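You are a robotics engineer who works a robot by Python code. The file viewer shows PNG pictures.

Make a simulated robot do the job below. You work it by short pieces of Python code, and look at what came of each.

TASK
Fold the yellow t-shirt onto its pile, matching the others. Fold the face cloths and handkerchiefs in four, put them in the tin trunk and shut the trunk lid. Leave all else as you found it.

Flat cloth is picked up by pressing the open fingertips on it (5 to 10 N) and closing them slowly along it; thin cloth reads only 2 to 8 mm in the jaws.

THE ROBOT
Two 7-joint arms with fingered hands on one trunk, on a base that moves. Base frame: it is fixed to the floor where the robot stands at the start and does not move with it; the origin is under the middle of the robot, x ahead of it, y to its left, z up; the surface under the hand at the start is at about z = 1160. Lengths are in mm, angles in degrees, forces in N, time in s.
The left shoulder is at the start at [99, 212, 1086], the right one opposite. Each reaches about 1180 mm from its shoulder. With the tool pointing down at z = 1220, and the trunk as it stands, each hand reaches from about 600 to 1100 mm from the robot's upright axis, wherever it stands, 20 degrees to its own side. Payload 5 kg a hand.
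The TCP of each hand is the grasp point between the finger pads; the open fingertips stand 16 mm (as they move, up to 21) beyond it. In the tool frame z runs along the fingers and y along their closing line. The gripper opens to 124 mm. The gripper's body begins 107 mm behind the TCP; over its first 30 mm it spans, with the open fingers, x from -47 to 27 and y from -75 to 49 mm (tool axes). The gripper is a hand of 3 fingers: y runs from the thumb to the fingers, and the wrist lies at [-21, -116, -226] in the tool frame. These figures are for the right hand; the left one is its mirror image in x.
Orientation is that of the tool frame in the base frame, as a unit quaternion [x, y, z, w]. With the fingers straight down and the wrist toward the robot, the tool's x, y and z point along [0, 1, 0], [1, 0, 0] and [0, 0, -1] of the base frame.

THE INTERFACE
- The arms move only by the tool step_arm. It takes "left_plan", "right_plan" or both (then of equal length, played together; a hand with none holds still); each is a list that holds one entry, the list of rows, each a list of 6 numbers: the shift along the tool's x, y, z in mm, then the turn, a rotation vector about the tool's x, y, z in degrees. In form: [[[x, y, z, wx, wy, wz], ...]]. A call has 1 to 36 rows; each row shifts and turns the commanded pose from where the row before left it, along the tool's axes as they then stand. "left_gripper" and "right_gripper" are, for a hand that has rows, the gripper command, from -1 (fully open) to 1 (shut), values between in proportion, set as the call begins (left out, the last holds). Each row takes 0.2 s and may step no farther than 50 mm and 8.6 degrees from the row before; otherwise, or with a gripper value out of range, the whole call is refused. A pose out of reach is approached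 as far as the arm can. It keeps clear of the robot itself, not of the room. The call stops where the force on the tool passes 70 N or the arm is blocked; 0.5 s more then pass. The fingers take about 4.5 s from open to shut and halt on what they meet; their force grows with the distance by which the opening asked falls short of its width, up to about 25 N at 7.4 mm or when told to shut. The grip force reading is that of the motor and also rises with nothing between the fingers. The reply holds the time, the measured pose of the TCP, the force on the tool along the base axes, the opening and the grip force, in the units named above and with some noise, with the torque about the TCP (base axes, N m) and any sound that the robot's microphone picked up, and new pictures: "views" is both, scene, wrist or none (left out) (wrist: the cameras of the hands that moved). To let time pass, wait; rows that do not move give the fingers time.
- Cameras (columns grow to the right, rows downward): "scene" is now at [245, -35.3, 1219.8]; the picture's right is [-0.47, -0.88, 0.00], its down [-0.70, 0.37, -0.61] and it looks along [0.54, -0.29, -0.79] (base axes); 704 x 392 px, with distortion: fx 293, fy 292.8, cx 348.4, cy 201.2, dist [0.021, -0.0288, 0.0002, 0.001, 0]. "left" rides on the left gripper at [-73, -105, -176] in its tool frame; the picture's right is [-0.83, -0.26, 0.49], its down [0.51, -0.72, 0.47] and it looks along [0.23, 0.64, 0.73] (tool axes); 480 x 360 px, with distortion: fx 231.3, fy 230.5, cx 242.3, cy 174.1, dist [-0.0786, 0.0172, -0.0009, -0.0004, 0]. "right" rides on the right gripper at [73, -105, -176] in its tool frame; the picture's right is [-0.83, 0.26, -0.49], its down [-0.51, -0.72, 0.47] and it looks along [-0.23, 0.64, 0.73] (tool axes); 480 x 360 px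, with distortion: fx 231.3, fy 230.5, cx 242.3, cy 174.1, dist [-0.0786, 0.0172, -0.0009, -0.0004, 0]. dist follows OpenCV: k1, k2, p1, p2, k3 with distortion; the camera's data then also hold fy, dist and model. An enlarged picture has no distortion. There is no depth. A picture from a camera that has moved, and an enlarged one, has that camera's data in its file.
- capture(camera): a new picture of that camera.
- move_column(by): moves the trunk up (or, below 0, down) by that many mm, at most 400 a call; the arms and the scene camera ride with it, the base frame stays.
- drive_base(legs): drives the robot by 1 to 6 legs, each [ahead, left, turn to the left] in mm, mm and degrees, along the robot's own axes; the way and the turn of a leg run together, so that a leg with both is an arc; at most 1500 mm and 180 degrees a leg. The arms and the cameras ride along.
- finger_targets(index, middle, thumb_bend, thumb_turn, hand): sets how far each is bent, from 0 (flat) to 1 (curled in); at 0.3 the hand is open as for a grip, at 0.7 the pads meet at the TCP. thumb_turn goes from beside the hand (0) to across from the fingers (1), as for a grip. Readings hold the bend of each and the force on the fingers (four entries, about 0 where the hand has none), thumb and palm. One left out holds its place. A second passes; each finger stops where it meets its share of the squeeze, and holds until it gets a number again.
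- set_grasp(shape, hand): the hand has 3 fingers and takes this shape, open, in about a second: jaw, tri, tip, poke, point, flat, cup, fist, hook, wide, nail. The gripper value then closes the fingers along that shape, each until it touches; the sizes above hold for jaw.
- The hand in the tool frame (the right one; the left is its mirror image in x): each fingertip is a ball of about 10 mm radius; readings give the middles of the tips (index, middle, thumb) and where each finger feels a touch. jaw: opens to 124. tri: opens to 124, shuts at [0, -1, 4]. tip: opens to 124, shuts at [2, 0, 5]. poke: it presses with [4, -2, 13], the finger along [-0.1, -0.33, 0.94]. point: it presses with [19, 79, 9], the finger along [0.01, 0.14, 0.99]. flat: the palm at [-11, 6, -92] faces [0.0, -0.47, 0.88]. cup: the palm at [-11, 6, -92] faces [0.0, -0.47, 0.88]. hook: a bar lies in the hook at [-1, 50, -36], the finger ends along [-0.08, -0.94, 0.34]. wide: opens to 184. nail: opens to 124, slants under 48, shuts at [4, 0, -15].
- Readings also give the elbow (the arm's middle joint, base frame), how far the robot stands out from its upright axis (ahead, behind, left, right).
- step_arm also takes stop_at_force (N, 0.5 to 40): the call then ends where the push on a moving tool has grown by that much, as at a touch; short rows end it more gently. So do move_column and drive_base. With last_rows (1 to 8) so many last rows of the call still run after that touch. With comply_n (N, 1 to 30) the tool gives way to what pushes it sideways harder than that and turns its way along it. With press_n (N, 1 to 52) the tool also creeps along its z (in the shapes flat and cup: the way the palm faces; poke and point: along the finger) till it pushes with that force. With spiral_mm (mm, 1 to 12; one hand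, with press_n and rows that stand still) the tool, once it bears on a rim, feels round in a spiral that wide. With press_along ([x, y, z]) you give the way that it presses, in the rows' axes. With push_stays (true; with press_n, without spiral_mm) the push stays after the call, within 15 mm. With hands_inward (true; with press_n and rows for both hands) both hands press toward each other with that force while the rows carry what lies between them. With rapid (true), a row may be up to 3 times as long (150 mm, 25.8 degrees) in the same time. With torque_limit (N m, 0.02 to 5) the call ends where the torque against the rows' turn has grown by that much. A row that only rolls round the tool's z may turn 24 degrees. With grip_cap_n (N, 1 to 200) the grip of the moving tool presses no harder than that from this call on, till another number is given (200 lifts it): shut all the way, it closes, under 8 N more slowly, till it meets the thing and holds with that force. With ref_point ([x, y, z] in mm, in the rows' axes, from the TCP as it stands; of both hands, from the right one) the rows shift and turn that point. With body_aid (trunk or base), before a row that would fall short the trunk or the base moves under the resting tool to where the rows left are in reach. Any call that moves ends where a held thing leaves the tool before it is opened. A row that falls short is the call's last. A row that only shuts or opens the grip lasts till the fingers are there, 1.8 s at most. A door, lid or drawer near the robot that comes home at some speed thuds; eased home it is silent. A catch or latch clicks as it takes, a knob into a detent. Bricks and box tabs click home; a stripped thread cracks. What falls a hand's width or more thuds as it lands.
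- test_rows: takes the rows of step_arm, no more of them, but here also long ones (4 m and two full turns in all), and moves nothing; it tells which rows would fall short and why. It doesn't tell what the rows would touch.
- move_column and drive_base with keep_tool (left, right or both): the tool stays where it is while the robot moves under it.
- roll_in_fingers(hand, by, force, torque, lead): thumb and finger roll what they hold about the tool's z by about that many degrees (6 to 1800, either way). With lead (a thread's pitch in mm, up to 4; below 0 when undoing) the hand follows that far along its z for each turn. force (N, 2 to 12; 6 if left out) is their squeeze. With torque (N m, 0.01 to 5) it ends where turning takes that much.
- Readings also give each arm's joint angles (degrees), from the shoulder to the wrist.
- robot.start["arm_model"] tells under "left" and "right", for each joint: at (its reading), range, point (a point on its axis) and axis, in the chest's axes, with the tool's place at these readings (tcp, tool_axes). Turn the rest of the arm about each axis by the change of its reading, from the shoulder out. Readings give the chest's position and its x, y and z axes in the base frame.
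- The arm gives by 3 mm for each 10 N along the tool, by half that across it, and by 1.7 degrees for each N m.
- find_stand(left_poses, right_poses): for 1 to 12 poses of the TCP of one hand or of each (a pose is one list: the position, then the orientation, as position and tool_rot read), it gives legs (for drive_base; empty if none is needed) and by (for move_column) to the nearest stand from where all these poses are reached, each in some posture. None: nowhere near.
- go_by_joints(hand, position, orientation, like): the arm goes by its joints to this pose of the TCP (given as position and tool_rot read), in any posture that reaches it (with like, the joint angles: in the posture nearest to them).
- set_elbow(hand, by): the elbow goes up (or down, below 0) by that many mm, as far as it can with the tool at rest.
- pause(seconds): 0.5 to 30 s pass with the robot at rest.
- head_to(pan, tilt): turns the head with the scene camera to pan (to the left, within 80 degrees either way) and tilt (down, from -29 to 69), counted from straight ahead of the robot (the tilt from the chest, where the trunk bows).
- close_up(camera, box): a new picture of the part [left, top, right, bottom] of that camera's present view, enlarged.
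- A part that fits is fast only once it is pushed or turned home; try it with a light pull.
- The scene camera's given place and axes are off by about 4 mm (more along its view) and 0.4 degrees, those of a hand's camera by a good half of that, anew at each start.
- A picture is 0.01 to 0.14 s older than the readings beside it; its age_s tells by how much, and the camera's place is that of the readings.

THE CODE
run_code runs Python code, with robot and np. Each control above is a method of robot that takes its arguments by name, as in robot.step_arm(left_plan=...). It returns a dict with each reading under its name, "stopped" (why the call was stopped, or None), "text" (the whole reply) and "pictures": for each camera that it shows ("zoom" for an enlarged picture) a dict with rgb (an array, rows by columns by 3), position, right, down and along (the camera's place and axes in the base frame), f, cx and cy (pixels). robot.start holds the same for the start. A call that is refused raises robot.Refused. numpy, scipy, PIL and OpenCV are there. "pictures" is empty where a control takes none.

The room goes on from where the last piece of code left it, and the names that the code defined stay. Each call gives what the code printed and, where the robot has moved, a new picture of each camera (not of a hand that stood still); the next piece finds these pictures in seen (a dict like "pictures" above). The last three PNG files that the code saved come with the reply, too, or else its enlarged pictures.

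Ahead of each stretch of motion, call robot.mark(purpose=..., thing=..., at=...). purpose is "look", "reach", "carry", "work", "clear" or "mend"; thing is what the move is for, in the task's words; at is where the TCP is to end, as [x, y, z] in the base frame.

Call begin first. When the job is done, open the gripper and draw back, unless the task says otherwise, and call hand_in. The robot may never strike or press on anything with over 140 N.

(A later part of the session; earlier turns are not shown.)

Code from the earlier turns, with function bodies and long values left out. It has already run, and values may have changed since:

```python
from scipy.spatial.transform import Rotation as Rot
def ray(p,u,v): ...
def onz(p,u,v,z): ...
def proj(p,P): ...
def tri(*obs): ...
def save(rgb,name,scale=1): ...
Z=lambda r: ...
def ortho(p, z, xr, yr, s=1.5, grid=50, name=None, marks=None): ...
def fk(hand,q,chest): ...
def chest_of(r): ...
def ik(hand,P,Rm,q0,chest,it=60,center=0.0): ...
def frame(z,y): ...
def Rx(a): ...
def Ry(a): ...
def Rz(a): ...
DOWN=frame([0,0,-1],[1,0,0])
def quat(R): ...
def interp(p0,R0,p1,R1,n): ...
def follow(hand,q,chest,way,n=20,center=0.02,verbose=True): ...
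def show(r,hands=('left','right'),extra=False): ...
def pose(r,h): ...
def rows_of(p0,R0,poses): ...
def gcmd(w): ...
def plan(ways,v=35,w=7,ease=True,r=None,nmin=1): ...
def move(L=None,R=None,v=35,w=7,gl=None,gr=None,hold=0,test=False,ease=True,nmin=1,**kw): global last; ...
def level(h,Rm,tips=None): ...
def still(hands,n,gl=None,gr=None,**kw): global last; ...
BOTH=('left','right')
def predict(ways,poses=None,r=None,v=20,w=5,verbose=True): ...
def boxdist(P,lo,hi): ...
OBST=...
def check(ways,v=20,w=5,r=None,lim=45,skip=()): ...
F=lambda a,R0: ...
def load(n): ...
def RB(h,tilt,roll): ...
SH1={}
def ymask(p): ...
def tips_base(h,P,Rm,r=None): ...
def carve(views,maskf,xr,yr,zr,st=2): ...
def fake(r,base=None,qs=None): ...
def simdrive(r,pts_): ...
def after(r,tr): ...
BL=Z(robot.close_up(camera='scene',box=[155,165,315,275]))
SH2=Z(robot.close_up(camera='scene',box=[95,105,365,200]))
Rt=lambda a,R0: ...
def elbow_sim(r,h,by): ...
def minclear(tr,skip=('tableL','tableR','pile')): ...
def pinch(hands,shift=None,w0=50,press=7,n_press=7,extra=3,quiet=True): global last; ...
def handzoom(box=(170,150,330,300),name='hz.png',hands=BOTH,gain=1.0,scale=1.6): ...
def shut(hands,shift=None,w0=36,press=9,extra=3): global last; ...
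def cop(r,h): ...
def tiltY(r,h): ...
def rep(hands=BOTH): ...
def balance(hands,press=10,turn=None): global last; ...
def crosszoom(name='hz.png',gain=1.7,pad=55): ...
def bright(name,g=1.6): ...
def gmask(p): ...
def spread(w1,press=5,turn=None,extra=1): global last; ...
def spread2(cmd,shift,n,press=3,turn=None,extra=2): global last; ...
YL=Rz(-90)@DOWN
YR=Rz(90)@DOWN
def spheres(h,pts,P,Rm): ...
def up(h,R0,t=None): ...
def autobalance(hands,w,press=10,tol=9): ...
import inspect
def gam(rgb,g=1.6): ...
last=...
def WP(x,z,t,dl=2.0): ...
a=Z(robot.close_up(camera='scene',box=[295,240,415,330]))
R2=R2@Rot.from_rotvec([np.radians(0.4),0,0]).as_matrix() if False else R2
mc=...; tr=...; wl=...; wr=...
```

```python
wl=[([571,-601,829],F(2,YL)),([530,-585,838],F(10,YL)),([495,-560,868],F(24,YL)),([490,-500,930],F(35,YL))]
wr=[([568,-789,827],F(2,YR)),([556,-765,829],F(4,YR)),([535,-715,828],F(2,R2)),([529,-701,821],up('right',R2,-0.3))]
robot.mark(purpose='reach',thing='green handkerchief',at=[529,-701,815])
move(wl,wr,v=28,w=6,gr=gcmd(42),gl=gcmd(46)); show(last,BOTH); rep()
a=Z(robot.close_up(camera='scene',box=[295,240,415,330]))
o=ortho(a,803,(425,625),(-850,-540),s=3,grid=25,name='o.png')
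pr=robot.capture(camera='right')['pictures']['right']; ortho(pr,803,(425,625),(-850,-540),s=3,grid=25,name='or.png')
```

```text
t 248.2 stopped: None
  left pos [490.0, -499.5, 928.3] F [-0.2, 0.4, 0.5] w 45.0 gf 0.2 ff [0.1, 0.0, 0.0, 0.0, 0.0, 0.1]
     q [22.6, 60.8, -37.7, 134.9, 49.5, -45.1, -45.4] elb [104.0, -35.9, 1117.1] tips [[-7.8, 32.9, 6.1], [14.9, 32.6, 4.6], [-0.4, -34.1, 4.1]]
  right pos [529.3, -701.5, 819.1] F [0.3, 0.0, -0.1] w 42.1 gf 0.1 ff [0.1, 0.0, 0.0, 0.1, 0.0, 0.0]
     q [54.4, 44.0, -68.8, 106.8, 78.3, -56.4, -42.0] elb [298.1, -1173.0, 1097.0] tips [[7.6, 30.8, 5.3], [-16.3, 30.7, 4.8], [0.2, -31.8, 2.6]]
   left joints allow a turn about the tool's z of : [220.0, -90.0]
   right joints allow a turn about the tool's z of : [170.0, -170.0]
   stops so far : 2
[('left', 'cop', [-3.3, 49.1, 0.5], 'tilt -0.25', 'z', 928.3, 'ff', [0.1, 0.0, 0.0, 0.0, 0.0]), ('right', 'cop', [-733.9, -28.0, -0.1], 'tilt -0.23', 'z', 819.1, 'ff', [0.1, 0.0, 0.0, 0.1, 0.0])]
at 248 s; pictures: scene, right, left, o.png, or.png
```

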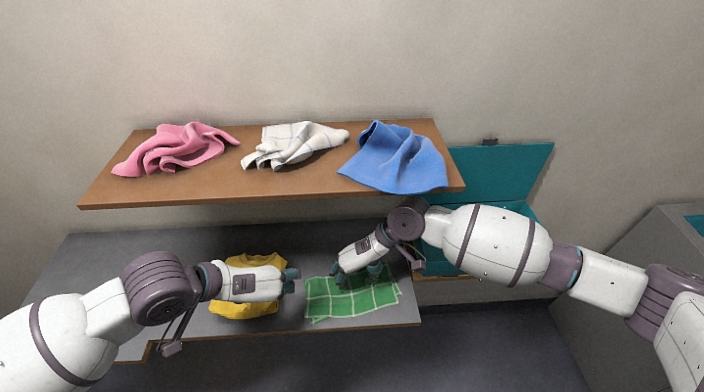

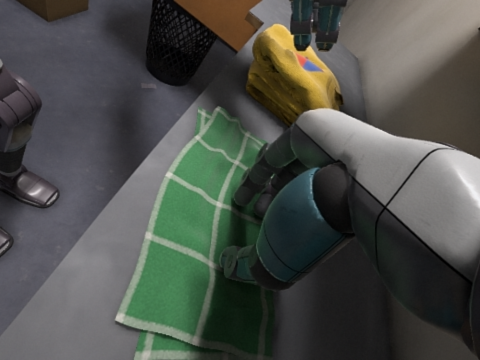

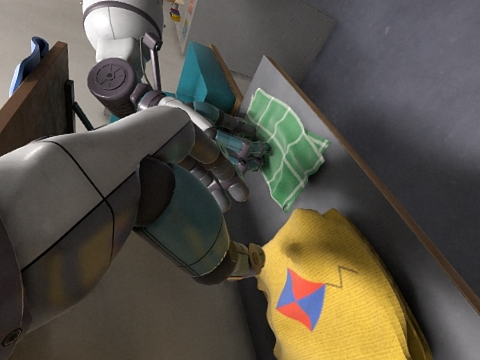

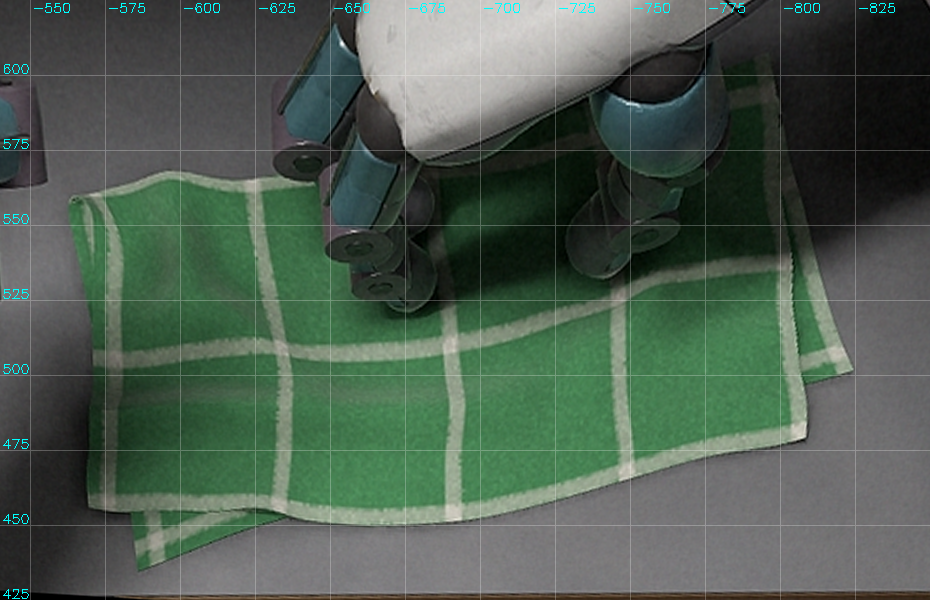

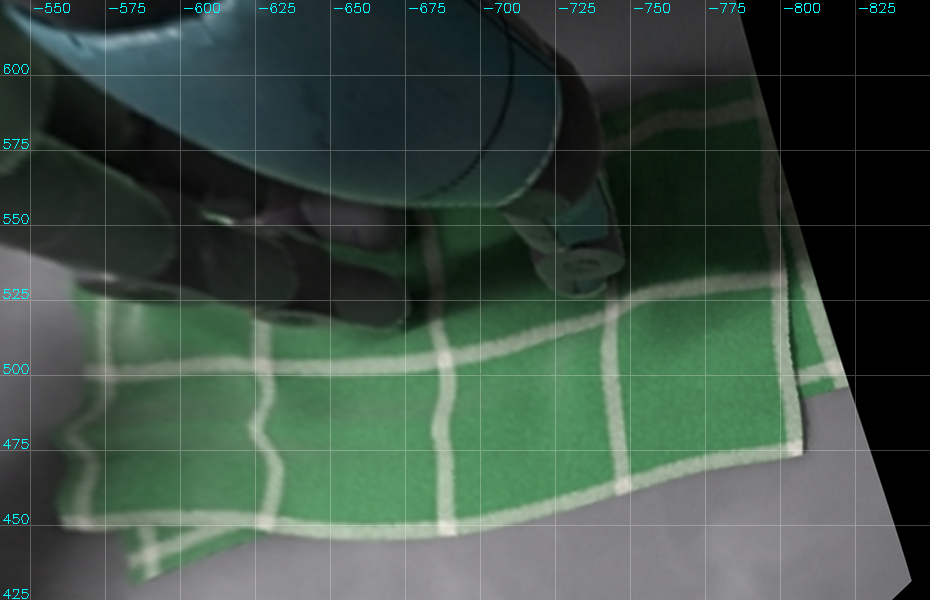

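```python
R2=up('right',Rz(11)@YR,-0.3)
wr=[([526,-699,828],Rz(3)@YR),([512,-689,828],Rz(9)@YR),([508,-686,818],R2)]
tr=check(dict(right=wr)); print(minclear(tr))
robot.mark(purpose='reach',thing='green handkerchief',at=[508,-686,815])
move(R=wr,v=16,w=5)
still(['right'],5,press_n=10); rep(['right'])
autobalance(['right'],42)
```

```text
right 4 rows; end q [ 55.  42. -70. 107.  81. -60. -49.] elb [  308. -1162.  1094.] err 0.0 minmargin J4 36 | near: {'shelf': (15, 'fore', 1)}
  arm-arm (121, 'hand', 'hand', 2)
14.94923166408978
[('right', 'cop', [2.9, 9.0, 9.2], 'tilt -0.09', 'z', 815.3, 'ff', [0.0, 0.0, 0.1, 0.0, 0.0])]
[('right', 'cop', [6.9, 18.2, 7.7], 'tilt 0.26', 'z', 815.5, 'ff', [0.0, 0.0, 0.0, 0.1, 0.0])]
[('right', 'cop', [6.7, 14.4, 11.6], 'tilt 0.14', 'z', 815.7, 'ff', [0.0, 0.0, 0.0, 0.1, 0.0])]
[('right', 'cop', [8.8, -13.1, 7.7], 'tilt 0.46', 'z', 815.2, 'ff', [0.1, 0.1, 0.0, 0.1, 0.3])]
at 255 s; pictures: scene, right
```

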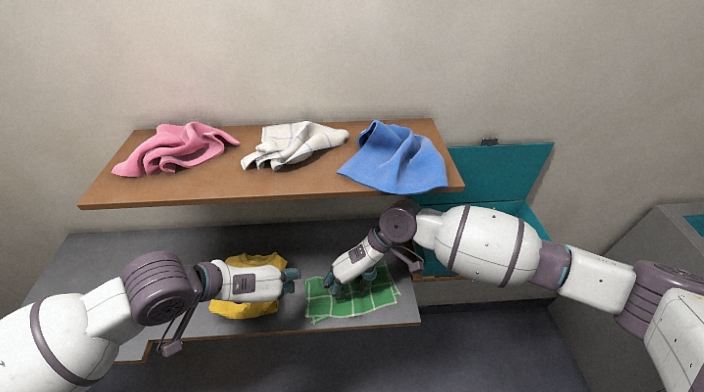

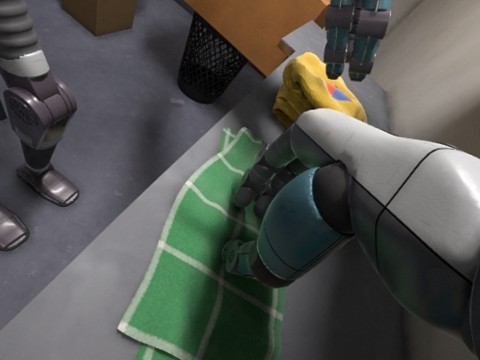

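```python
robot.mark(purpose='work',thing='green handkerchief',at=[508,-686,815])
shut(['right'],w0=42,press=9)
a=Z(robot.close_up(camera='scene',box=[295,240,415,330])); save(gam(a['rgb'],1.3),'a.png',1.4)
b=Z(robot.close_up(camera='left',box=[200,70,360,220])); save(gam(b['rgb'],1.3),'b.png',1.6)
```

```text
t 257.8 stopped: None
  right pos [508.5, -686.2, 814.3] F [1.5, -0.9, 9.1] w 9.1 gf 24.7 ff [0.0, 0.0, 0.1, 0.0, 0.0, 0.0]
     q [54.9, 42.5, -70.5, 105.9, 83.1, -58.5, -51.1] elb [304.8, -1162.9, 1094.0] tips [[8.2, 14.6, 4.0], [-15.8, 8.0, 1.6], [2.6, -5.6, 0.0]]
   left_mean force : [-0.42, 0.34, 0.62]
   right_mean force : [0.09, -0.81, 8.64]
   right joints allow a turn about the tool's z of : [160.0, -160.0]
   stops so far : 2
at 258 s; pictures: scene, right, a.png, b.png
```

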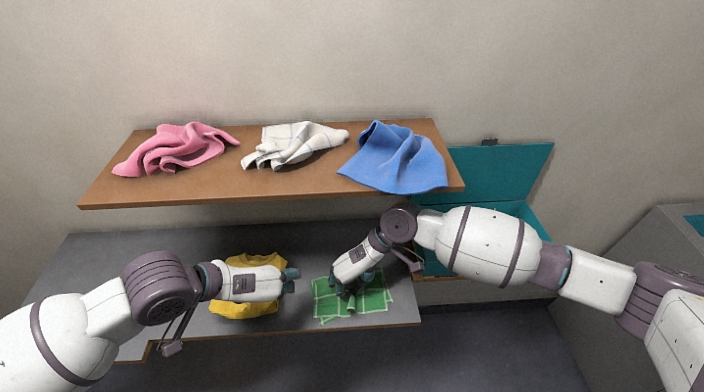

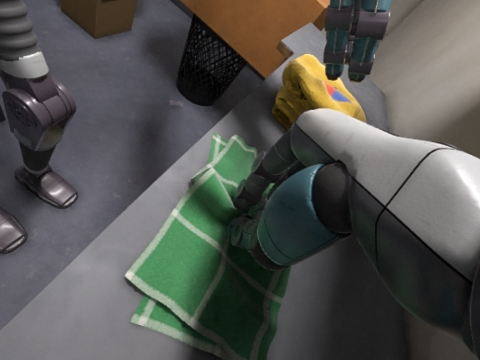

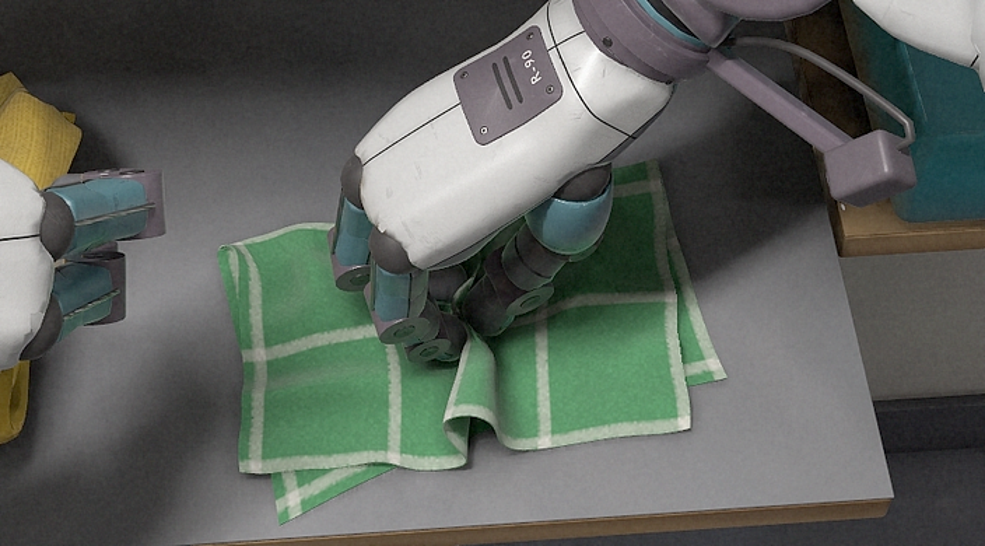

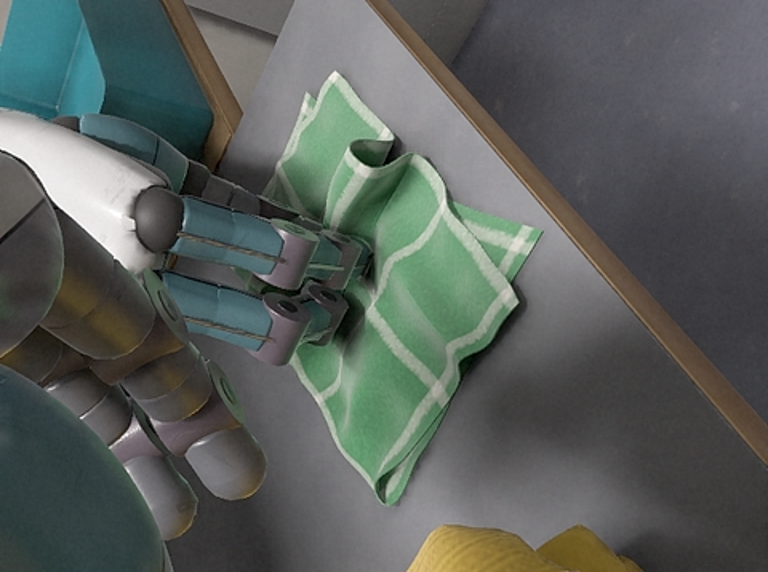

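```python
def RR_(roll,yaw=0,lean=0): return Ry(-lean)@Rz(yaw)@Rx(roll)@YR
w1=[([500,-686,835],RR_(1,9,1)),([472,-690,878],RR_(4,3,2)),([452,-700,922],RR_(8,-3,2)),([452,-730,940],RR_(12,-3,1))]
w2=[([480,-790,940],RR_(20,-2)),([560,-835,935],RR_(25)),([640,-862,925],RR_(27)),([648,-915,900],RR_(27)),([648,-985,862],RR_(27)),([648,-1048,832],RR_(27))]
tr=check(dict(right=w1+w2)); print(minclear(tr))
tr=check(dict(right=w1)); mc=minclear(tr); print(mc)
```

```text
right 32 rows; end q [  50.   52.  -49.   60.  131.  -82. -105.] elb [  252. -1226.  1125.] err 0.0 minmargin J4 17 | near: {'shelf': (0, 'wrist', 4), 'wall': (43, 'wrist', 31), 'trunk': (-13, 'thumb', 31), 'lid': (19, 'wrist', 30), 'bracketR': (26, 'hand', 20)}
  arm-arm (99, 'hand', 'hand', 4)
-12.694017932268366
right 9 rows; end q [ 50.  60. -62. 126.  86. -46. -37.] elb [  221. -1262.  1160.] err 0.0 minmargin J4 18 | near: {'shelf': (0, 'wrist', 3)}
  arm-arm (99, 'hand', 'hand', 3)
0.19194875639318099
at 258 s; pictures: none, as the robot has not moved
```

```python
OBST.pop('trunk')
OBST.update(trF=([548,-1246,800],[553,-891,878]),trL=([548,-896,800],[747,-891,878]),trR=([548,-1246,800],[747,-1241,878]),trB=([742,-1246,800],[747,-891,878]))
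w1=[([496,-686,832],RR_(2,7,2)),([465,-690,868],RR_(8,-2,4)),([440,-700,915],RR_(12,-6,4)),([438,-730,940],RR_(14,-6,2))]
w2=[([465,-795,940],RR_(22,-4)),([550,-838,935],RR_(27,-2)),([636,-862,922],RR_(28,-2)),([644,-915,900],RR_(28,-2)),([644,-985,862],RR_(28,-2)),([644,-1048,832],RR_(28,-2))]
tr=check(dict(right=w1+w2)); print(minclear(tr))
tr=check(dict(right=w1)); mc=minclear(tr); print(mc)
if mc>14:
    robot.mark(purpose='carry',thing='green handkerchief',at=[438,-730,940])
    move(R=w1,v=28,w=6); show(last,['right'])
    a=Z(robot.close_up(camera='scene',box=[300,215,440,345])); save(gam(a['rgb'],1.3),'a.png',1.2)
    b=Z(robot.close_up(camera='left',box=[170,0,370,170])); save(gam(b['rgb'],1.3),'b.png',1.6)
```

```text
right 33 rows; end q [  48.   53.  -48.   61.  133.  -80. -105.] elb [  241. -1232.  1125.] err 0.0 minmargin J4 15 | near: {'shelf': (24, 'wrist', 2), 'lid': (30, 'wrist', 30), 'bracketR': (32, 'hand', 21), 'trF': (37, 'cam', 32), 'trR': (38, 'flange', 32)}
  arm-arm (106, 'hand', 'hand', 3)
23.784753080633834
right 10 rows; end q [ 47.  62. -62. 129.  83. -41. -34.] elb [  201. -1273.  1164.] err 0.0 minmargin J4 15 | near: {'shelf': (24, 'wrist', 2)}
  arm-arm (106, 'hand', 'hand', 3)
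23.718381766989367
  ! right off by 4.6 mm 0.2 deg
t 260.1 stopped: None
  right pos [437.0, -730.2, 935.5] F [0.1, 0.0, -0.5] w 5.7 gf 25.0 ff [0.0, 0.0, 0.0, 0.0, 0.0, 0.1]
     q [46.4, 61.7, -61.1, 129.1, 82.1, -41.4, -34.1] elb [199.0, -1272.1, 1159.9] tips [[8.7, 13.0, 5.7], [-15.5, 7.4, 1.5], [2.0, -4.7, 0.7]]
   right joints allow a turn about the tool's z of : [80.0, -230.0]
   stops so far : 2
at 261 s; pictures: scene, right, a.png, b.png
```

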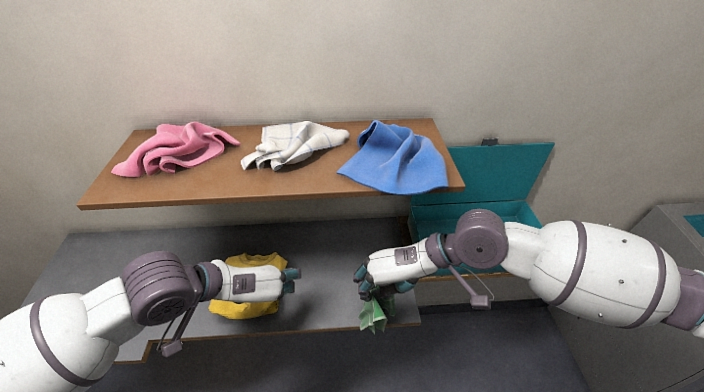

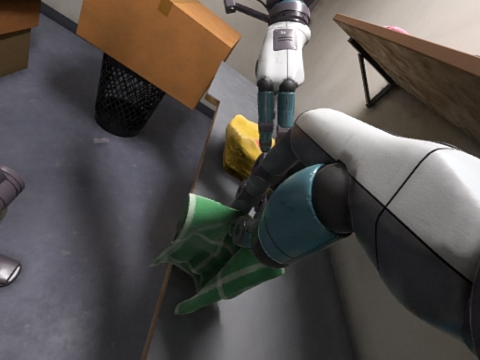

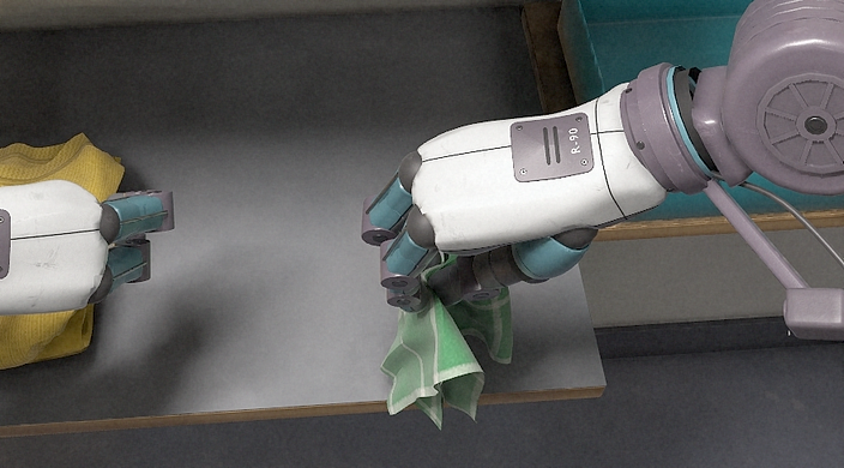

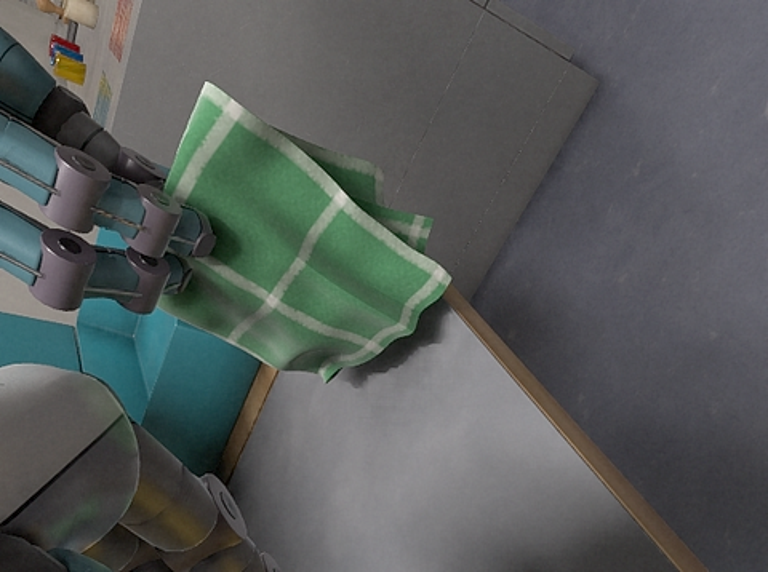

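```python
b=Z(robot.close_up(camera='right',box=[130,180,310,325])); save(gam(b['rgb'],1.6),'b.png',2)
a=Z(robot.close_up(camera='scene',box=[340,270,425,340])); save(gam(a['rgb'],1.5),'a.png',1.5)
```

```text
at 261 s; pictures: b.png, a.png
```

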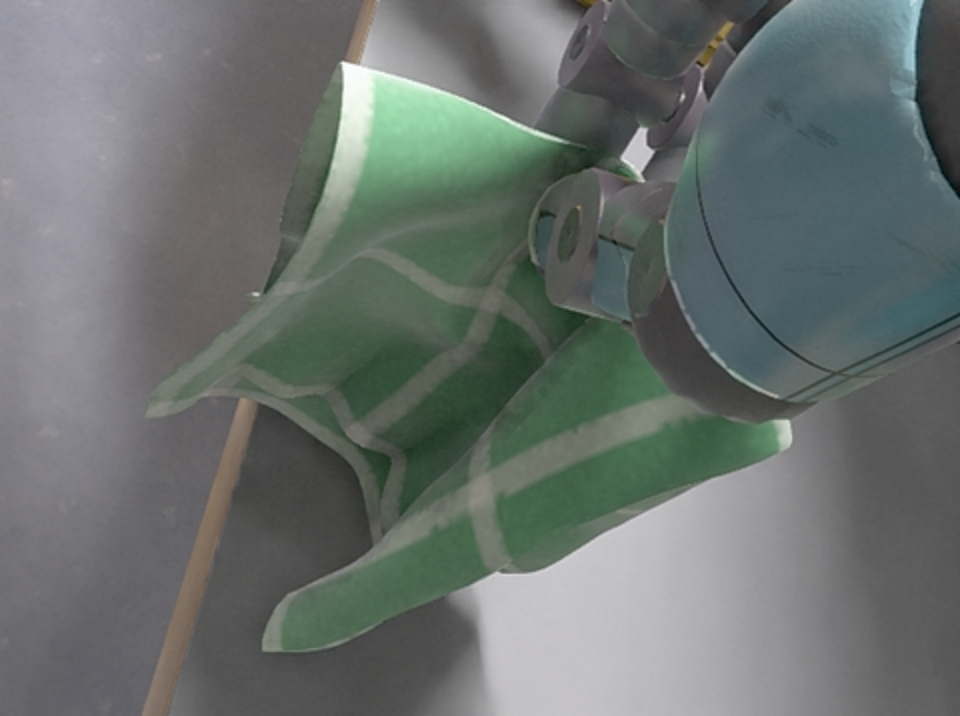

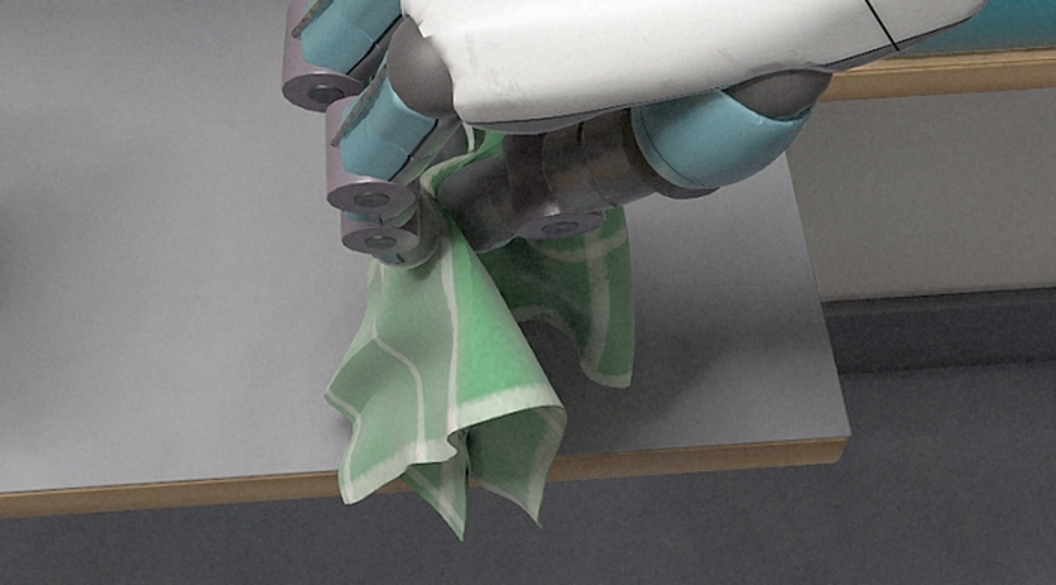

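```python
print('far bottom',tri((b,132,325),(a,420,257)))
print('near top',tri((b,172,32),(a,375,270)))
print('near bottom',tri((b,74,206),(a,360,350)))
print('far top (z=925)',onz(b,395,217,925),onz(b,395,217,915))
print('valley bottom',tri((b,197,228),(a,360,208)))
```

```text
far bottom (array([ 429.8, -787.3,  837.4]), [2.2, 2.2])
near top (array([ 377.4, -748.6,  958.8]), [1.5, 1.5])
near bottom (array([ 389. , -755.1,  849.2]), [2.4, 2.4])
far top (z=925) [ 494.6 -755.1  925. ] [ 504.3 -748.   915. ]
valley bottom (array([ 435.7, -759.2,  873.4]), [3.2, 3.2])
at 261 s; pictures: none, as the robot has not moved
```

```python
yS=-985
w=[([445,-800,945],RR_(10,-30)),([462,-900,940],RR_(4,-68)),([485,yS+8,918],RR_(0,-90)),([520,yS,902],DOWN),([553,yS,898],DOWN)]
w3=[([595,yS,870],DOWN),([642,yS,840],DOWN),([682,yS,830],DOWN)]
tr=check(dict(right=w+w3)); print(minclear(tr))
for t in tr['right'][::3]: print(t[0].round(),t[1][3].round(),t[1][5].round(),t[2].round())
```

```text
right 30 rows; end q [ 40.  56. -47. 104.  32. -57.  46.] elb [  199. -1247.  1115.] err 0.0 minmargin J4 4 | near: {'shelf': (44, 'wrist', 0), 'wall': (32, 'hand', 29), 'lid': (8, 'hand', 29), 'trF': (40, 'thumb', 25), 'trB': (26, 'hand', 29)}
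  arm-arm (155, 'hand', 'hand', 0)
8.0
[ 46.  63. -61. 130.  81. -41. -32.] [  195. -1276.  1164.] [ 430. -902. 1128.] [ 437. -735.  937.]
[ 43.  68. -58. 134.  68. -38. -12.] [  163. -1299.  1193.] [ 402. -930. 1141.] [ 442. -775.  943.]
[ 38.  73. -54. 137.  53. -38.  10.] [  134. -1314.  1216.] [ 378. -950. 1149.] [ 447. -816.  945.]
[ 32.  75. -50. 139.  39. -43.  31.] [  115. -1322.  1229.] [ 358. -960. 1154.] [ 453. -853.  943.]
[ 28.  77. -46. 140.  29. -50.  48.] [  103. -1327.  1238.] [ 349. -967. 1157.] [ 460. -892.  941.]
[ 26.  78. -44. 138.  26. -58.  63.] [   95. -1331.  1250.] [ 354. -984. 1153.] [ 472. -948.  931.]
[ 26.  77. -44. 133.  27. -59.  66.] [   99. -1327.  1238.] [  384. -1004.  1135.] [ 500. -982.  910.]
[ 31.  70. -44. 125.  30. -60.  58.] [  127. -1309.  1194.] [  443. -1006.  1122.] [ 559. -985.  896.]
[ 34.  64. -45. 116.  30. -59.  53.] [  153. -1284.  1153.] [  492. -1006.  1087.] [ 608. -985.  861.]
[ 38.  58. -47. 107.  31. -57.  48.] [  185. -1257.  1123.] [  544. -1006.  1060.] [ 660. -985.  834.]
at 261 s; pictures: none, as the robot has not moved
```

```python
robot.mark(purpose='carry',thing='green handkerchief',at=[680,yS,830])
move(R=w+[([592,yS,880],DOWN)],v=[40,40,35,25,22,22],w=7.5); show(last,['right'])
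a=Z(robot.close_up(camera='scene',box=[400,195,540,320])); save(gam(a['rgb'],1.3),'a.png',1.2)
b=Z(robot.close_up(camera='right',box=[110,150,330,340])); save(gam(b['rgb'],1.4),'b.png',1.7)
```

```text
t 265.4 stopped: None
  right pos [592.6, -985.1, 881.0] F [0.3, -0.1, -0.1] w 5.7 gf 25.2 ff [0.0, 0.0, 0.0, 0.0, 0.0, 0.1]
     q [34.5, 66.3, -45.2, 119.6, 31.3, -59.9, 54.4] elb [146.9, -1294.0, 1169.9] tips [[7.7, 14.2, 5.3], [-15.5, 7.4, 1.5], [2.0, -4.7, 0.7]]
   right joints allow a turn about the tool's z of : [70.0, -220.0]
   stops so far : 2
at 266 s; pictures: scene, right, a.png, b.png
```

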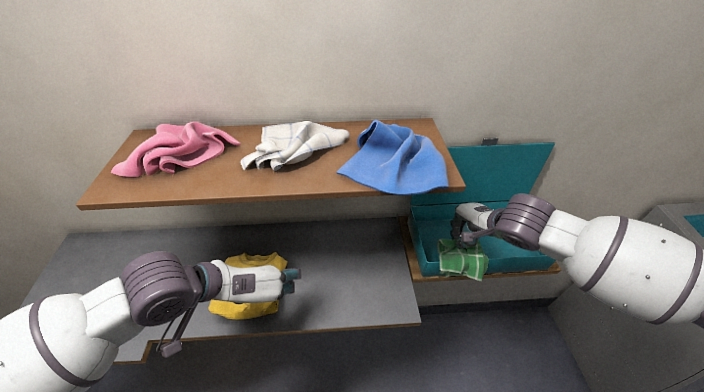

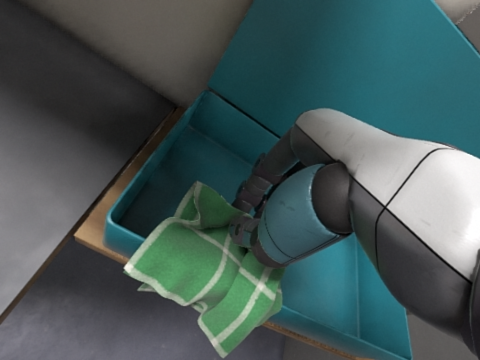

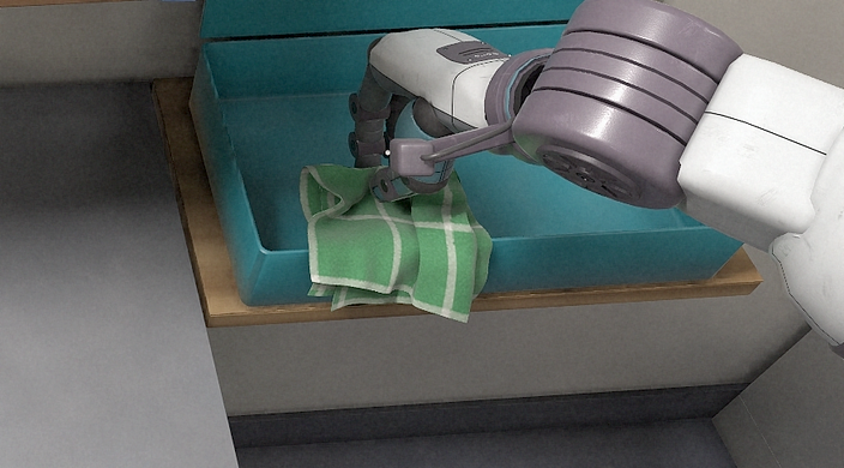

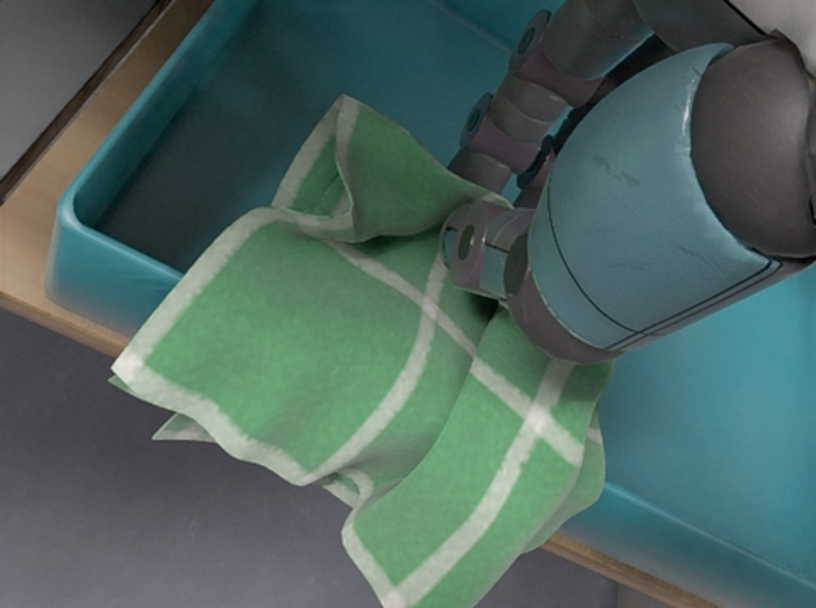

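```python
move(R=[([625,yS,862],DOWN),([658,yS,842],DOWN),([684,yS,831],F(3,DOWN))],v=18,w=5); show(last,['right'])
a=Z(robot.close_up(camera='scene',box=[410,195,520,290])); save(gam(a['rgb'],1.5),'a.png',1.2)
b=Z(robot.close_up(camera='right',box=[110,150,330,340])); save(gam(b['rgb'],1.6),'b.png',1.7)
```

```text
t 268.3 stopped: None
  right pos [684.1, -984.8, 830.5] F [-0.8, -0.4, -0.4] w 5.7 gf 24.9 ff [0.0, 0.6, 0.0, 0.1, 0.0, 0.0]
     q [38.8, 56.4, -47.1, 104.6, 28.3, -54.2, 48.6] elb [192.0, -1250.0, 1114.9] tips [[7.6, 13.2, 4.8], [-15.5, 7.4, 1.5], [2.0, -4.7, 0.7]]
   right_touch : [None, [-15.1, 56.3, -36.2], None]
   right joints allow a turn about the tool's z of : [90.0, -210.0]
   stops so far : 2
at 270 s; pictures: scene, right, a.png, b.png
```

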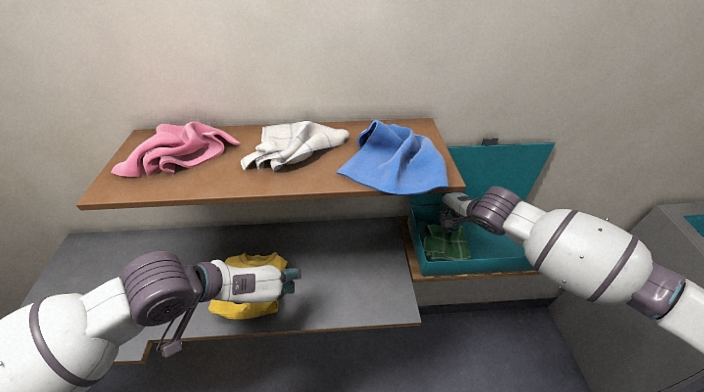

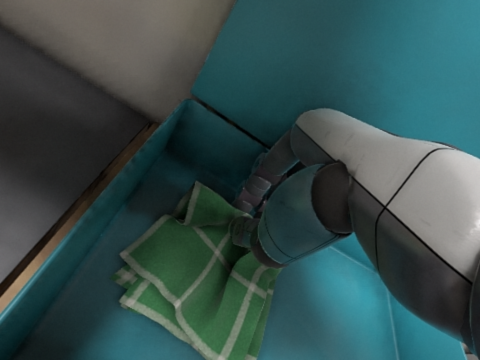

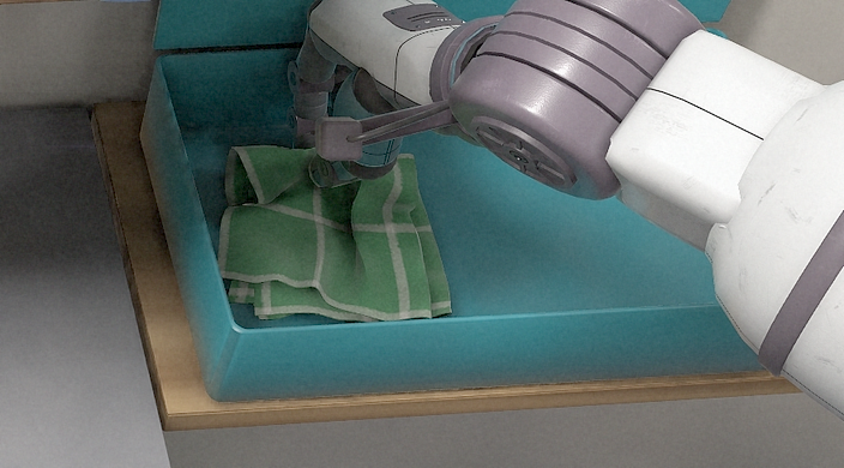

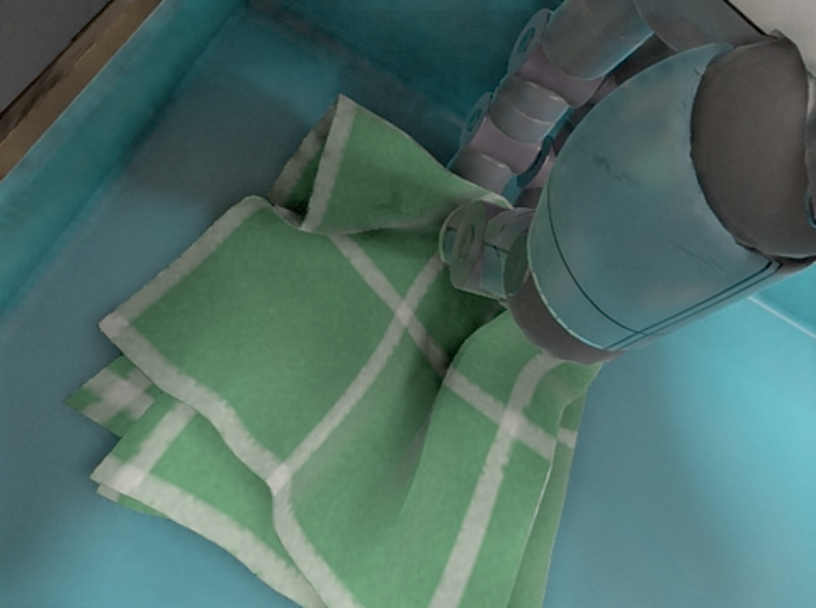

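```python
pr=robot.capture(camera='right')['pictures']['right']
ortho(pr,813,(540,760),(-1100,-880),s=3,grid=25,name='or.png'); bright('or.png')
ortho(a,813,(540,760),(-1100,-880),s=3,grid=25,name='o.png'); bright('o.png')
```

```text
at 274 s; pictures: or.png, o.png
```

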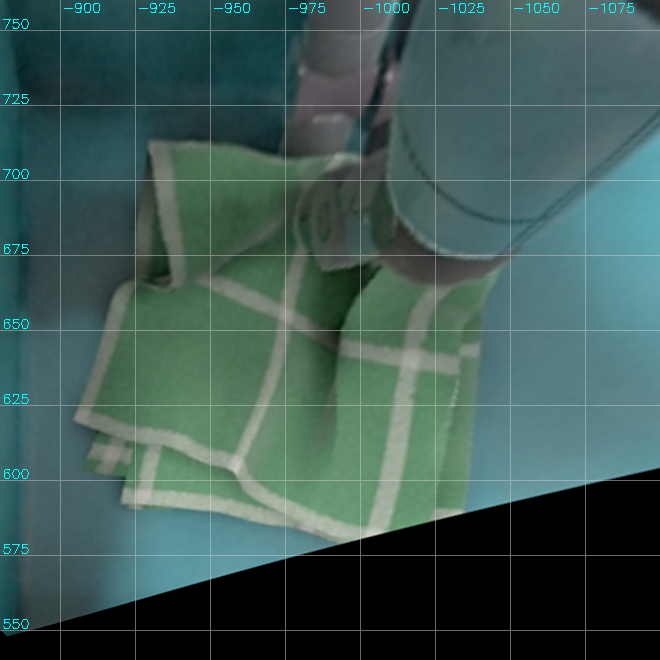

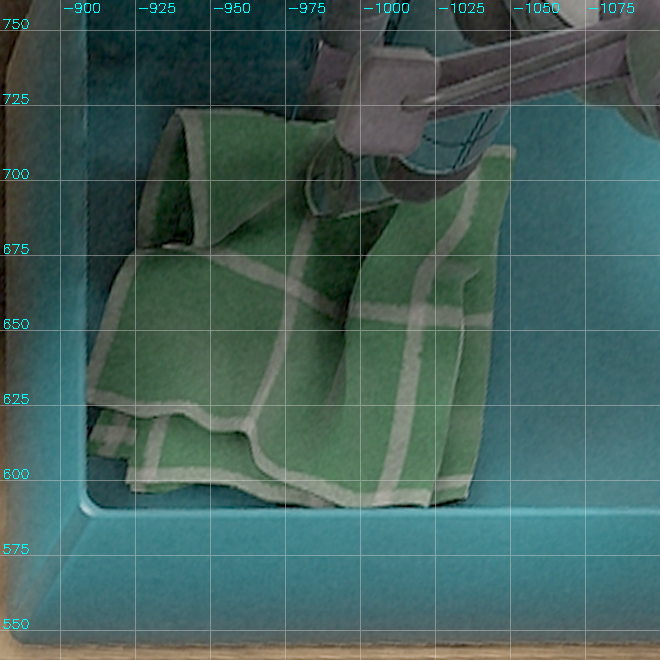

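```python
robot.mark(purpose='clear',thing='green handkerchief',at=[634,yS,870])
move(R=[([664,yS,829],F(-9,DOWN))],v=10,w=4)
still(['right'],4,gr=gcmd(28))
move(R=[([668,yS,856],F(-6,DOWN)),([655,yS,874],F(-2,DOWN)),([634,yS,872],DOWN)],v=18,w=5); show(last,['right'])
a=Z(robot.close_up(camera='scene',box=[410,195,520,290])); save(gam(a['rgb'],1.5),'a.png',1.2)
b=Z(robot.close_up(camera='right',box=[110,150,330,340])); save(gam(b['rgb'],1.6),'b.png',1.7)
```

```text
t 279.1 stopped: None
  right pos [635.2, -985.0, 871.4] F [0.4, 0.2, -0.5] w 29.1 gf 0.2 ff [0.1, 0.0, 0.1, 0.1, 0.0, 0.0]
     q [38.4, 62.0, -46.6, 113.3, 32.7, -59.9, 50.6] elb [174.1, -1275.9, 1149.0] tips [[8.3, 23.1, 5.4], [-15.6, 24.1, 4.8], [0.7, -24.7, 2.1]]
   right joints allow a turn about the tool's z of : [120.0, -210.0]
   stops so far : 2
at 279 s; pictures: scene, right, a.png, b.png
```

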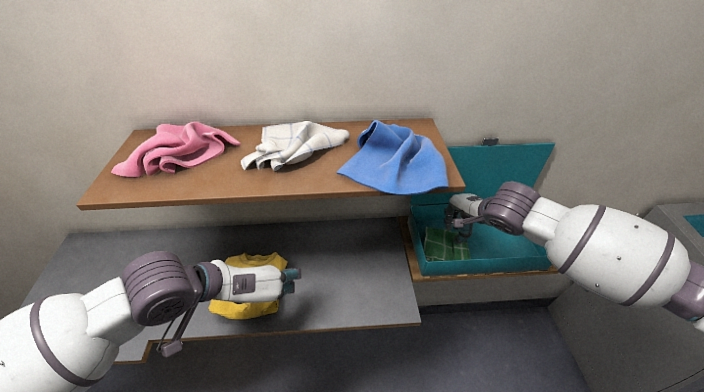

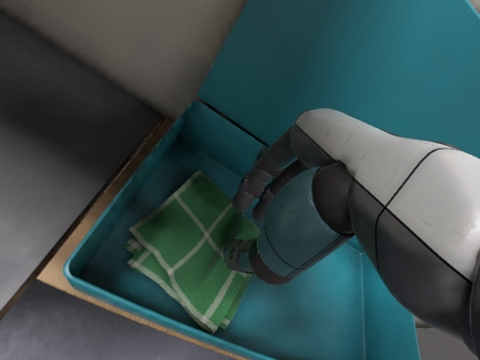

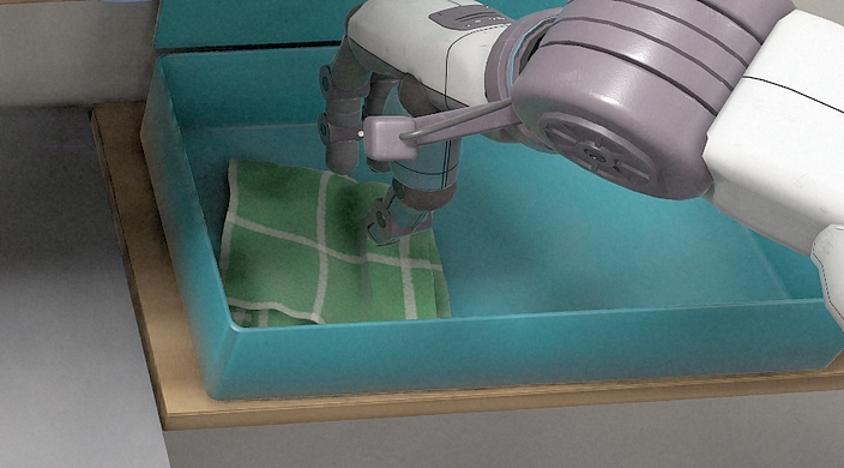

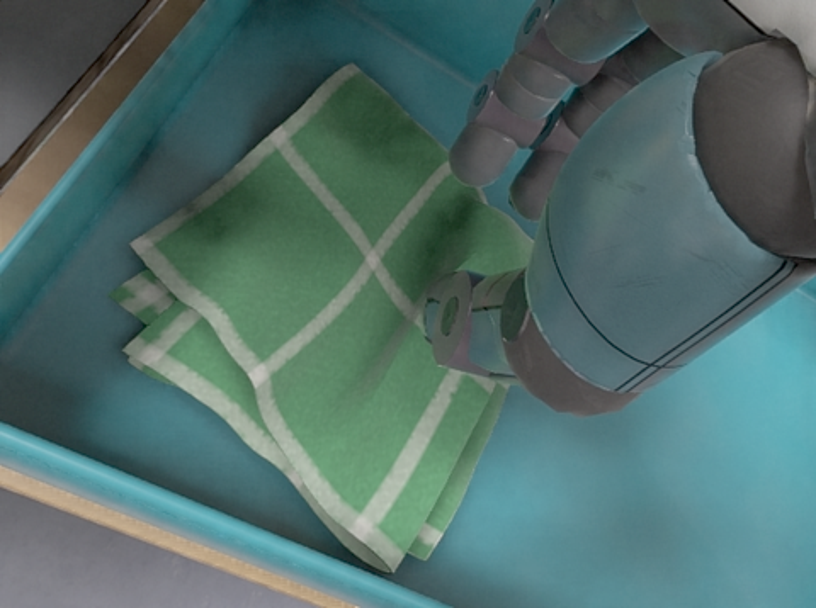

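```python
pr=robot.capture(camera='right')['pictures']['right']
ortho(pr,815,(540,760),(-1100,-880),s=3,grid=25,name='or.png'); bright('or.png')
SB=Z(robot.close_up(camera='scene',box=[325,110,465,205])); save(SB['rgb'],'sb.png',1.8)
SW=Z(robot.close_up(camera='scene',box=[232,110,358,185])); save(SW['rgb'],'sw.png',1.8)
SP=Z(robot.close_up(camera='scene',box=[102,110,248,190]))
```

```text
at 279 s; pictures: or.png, sb.png, sw.png
```

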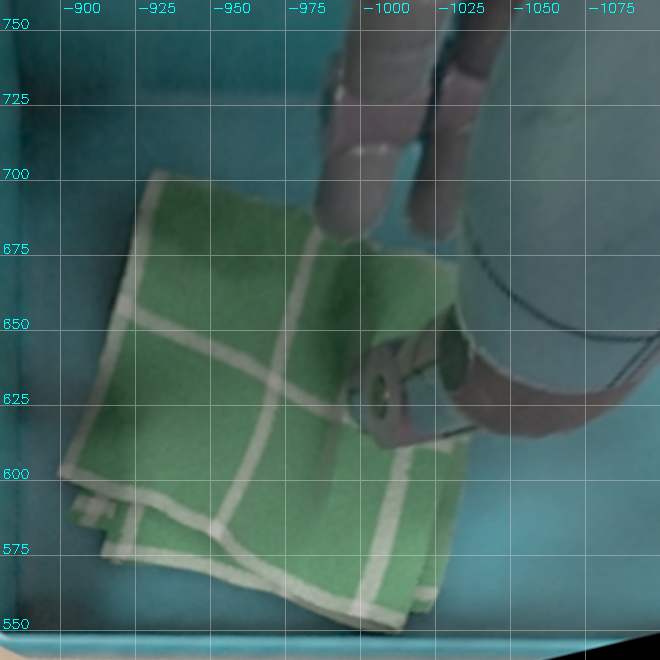

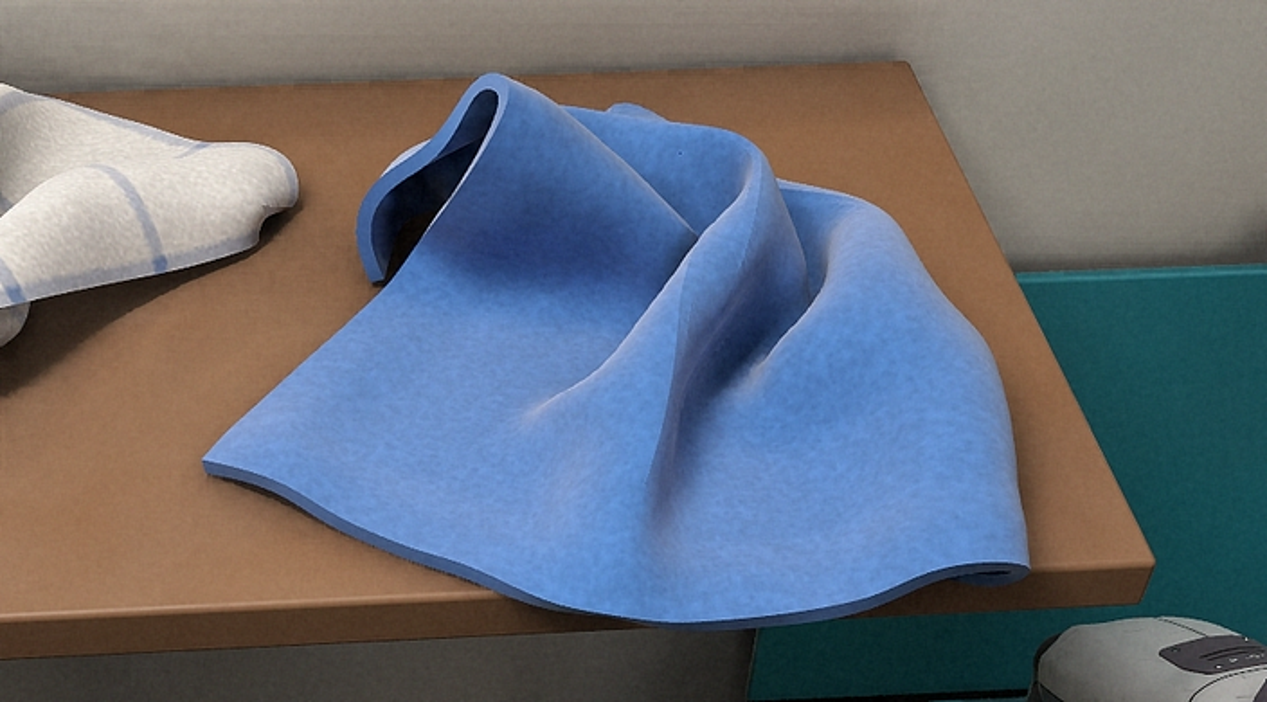

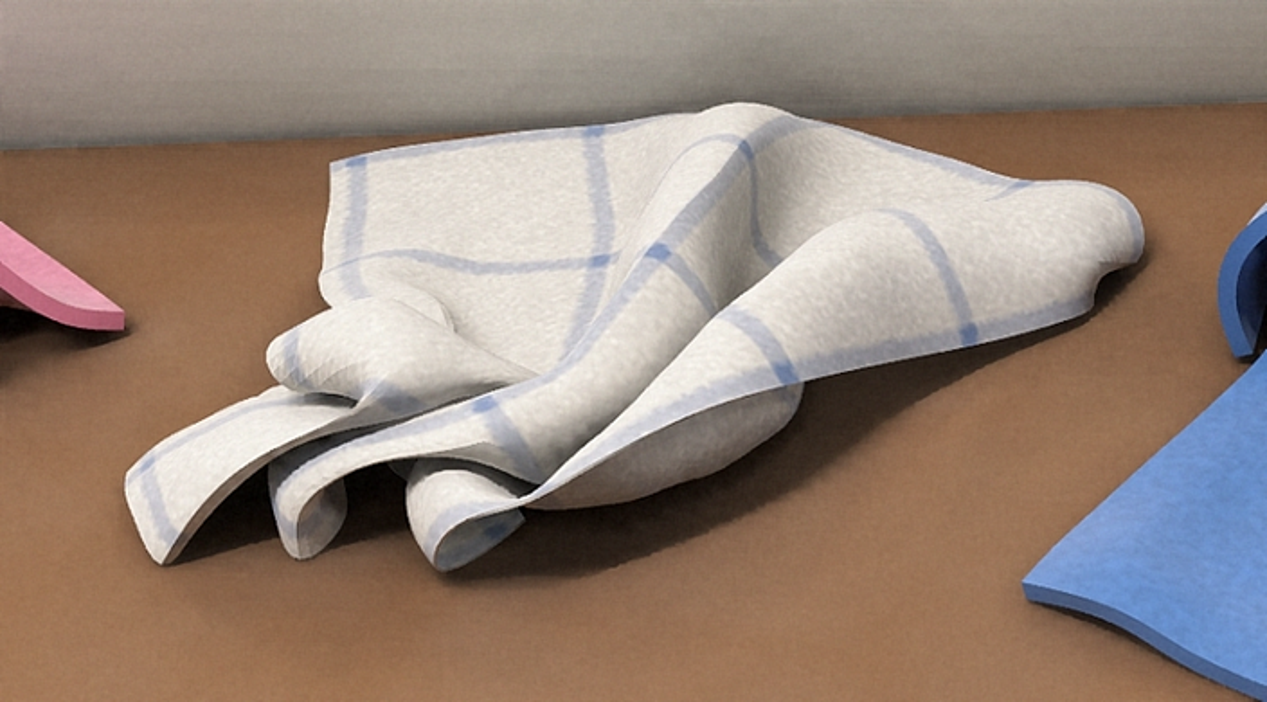

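```python
save(SP['rgb'],'sp.png',1.8)
SA=Z(robot.close_up(camera='scene',box=[70,100,470,215]))
ortho(SA,1163,(510,800),(-920,-190),s=2,grid=50,name='o.png')
print(SH1.keys() if isinstance(SH1,dict) else type(SH1), type(SH2), type(BL))
for k,v in SH1.items(): print(k,np.round(v['position']))
for n in ['SH2','BL']:
    v=globals()[n]
    print(n,{k:np.round(x['position']) for k,x in v.items()} if 'rgb' not in v else np.round(v['position']))
```

```text
dict_keys(['pink', 'white', 'blue']) <class 'dict'> <class 'dict'>
pink [  41. -246. 1243.]
white [  41. -246. 1243.]
blue [  41. -246. 1243.]
SH2 [ 151. -660. 1527.]
BL [ 139. -708. 1539.]
at 279 s; pictures: sp.png, o.png
```

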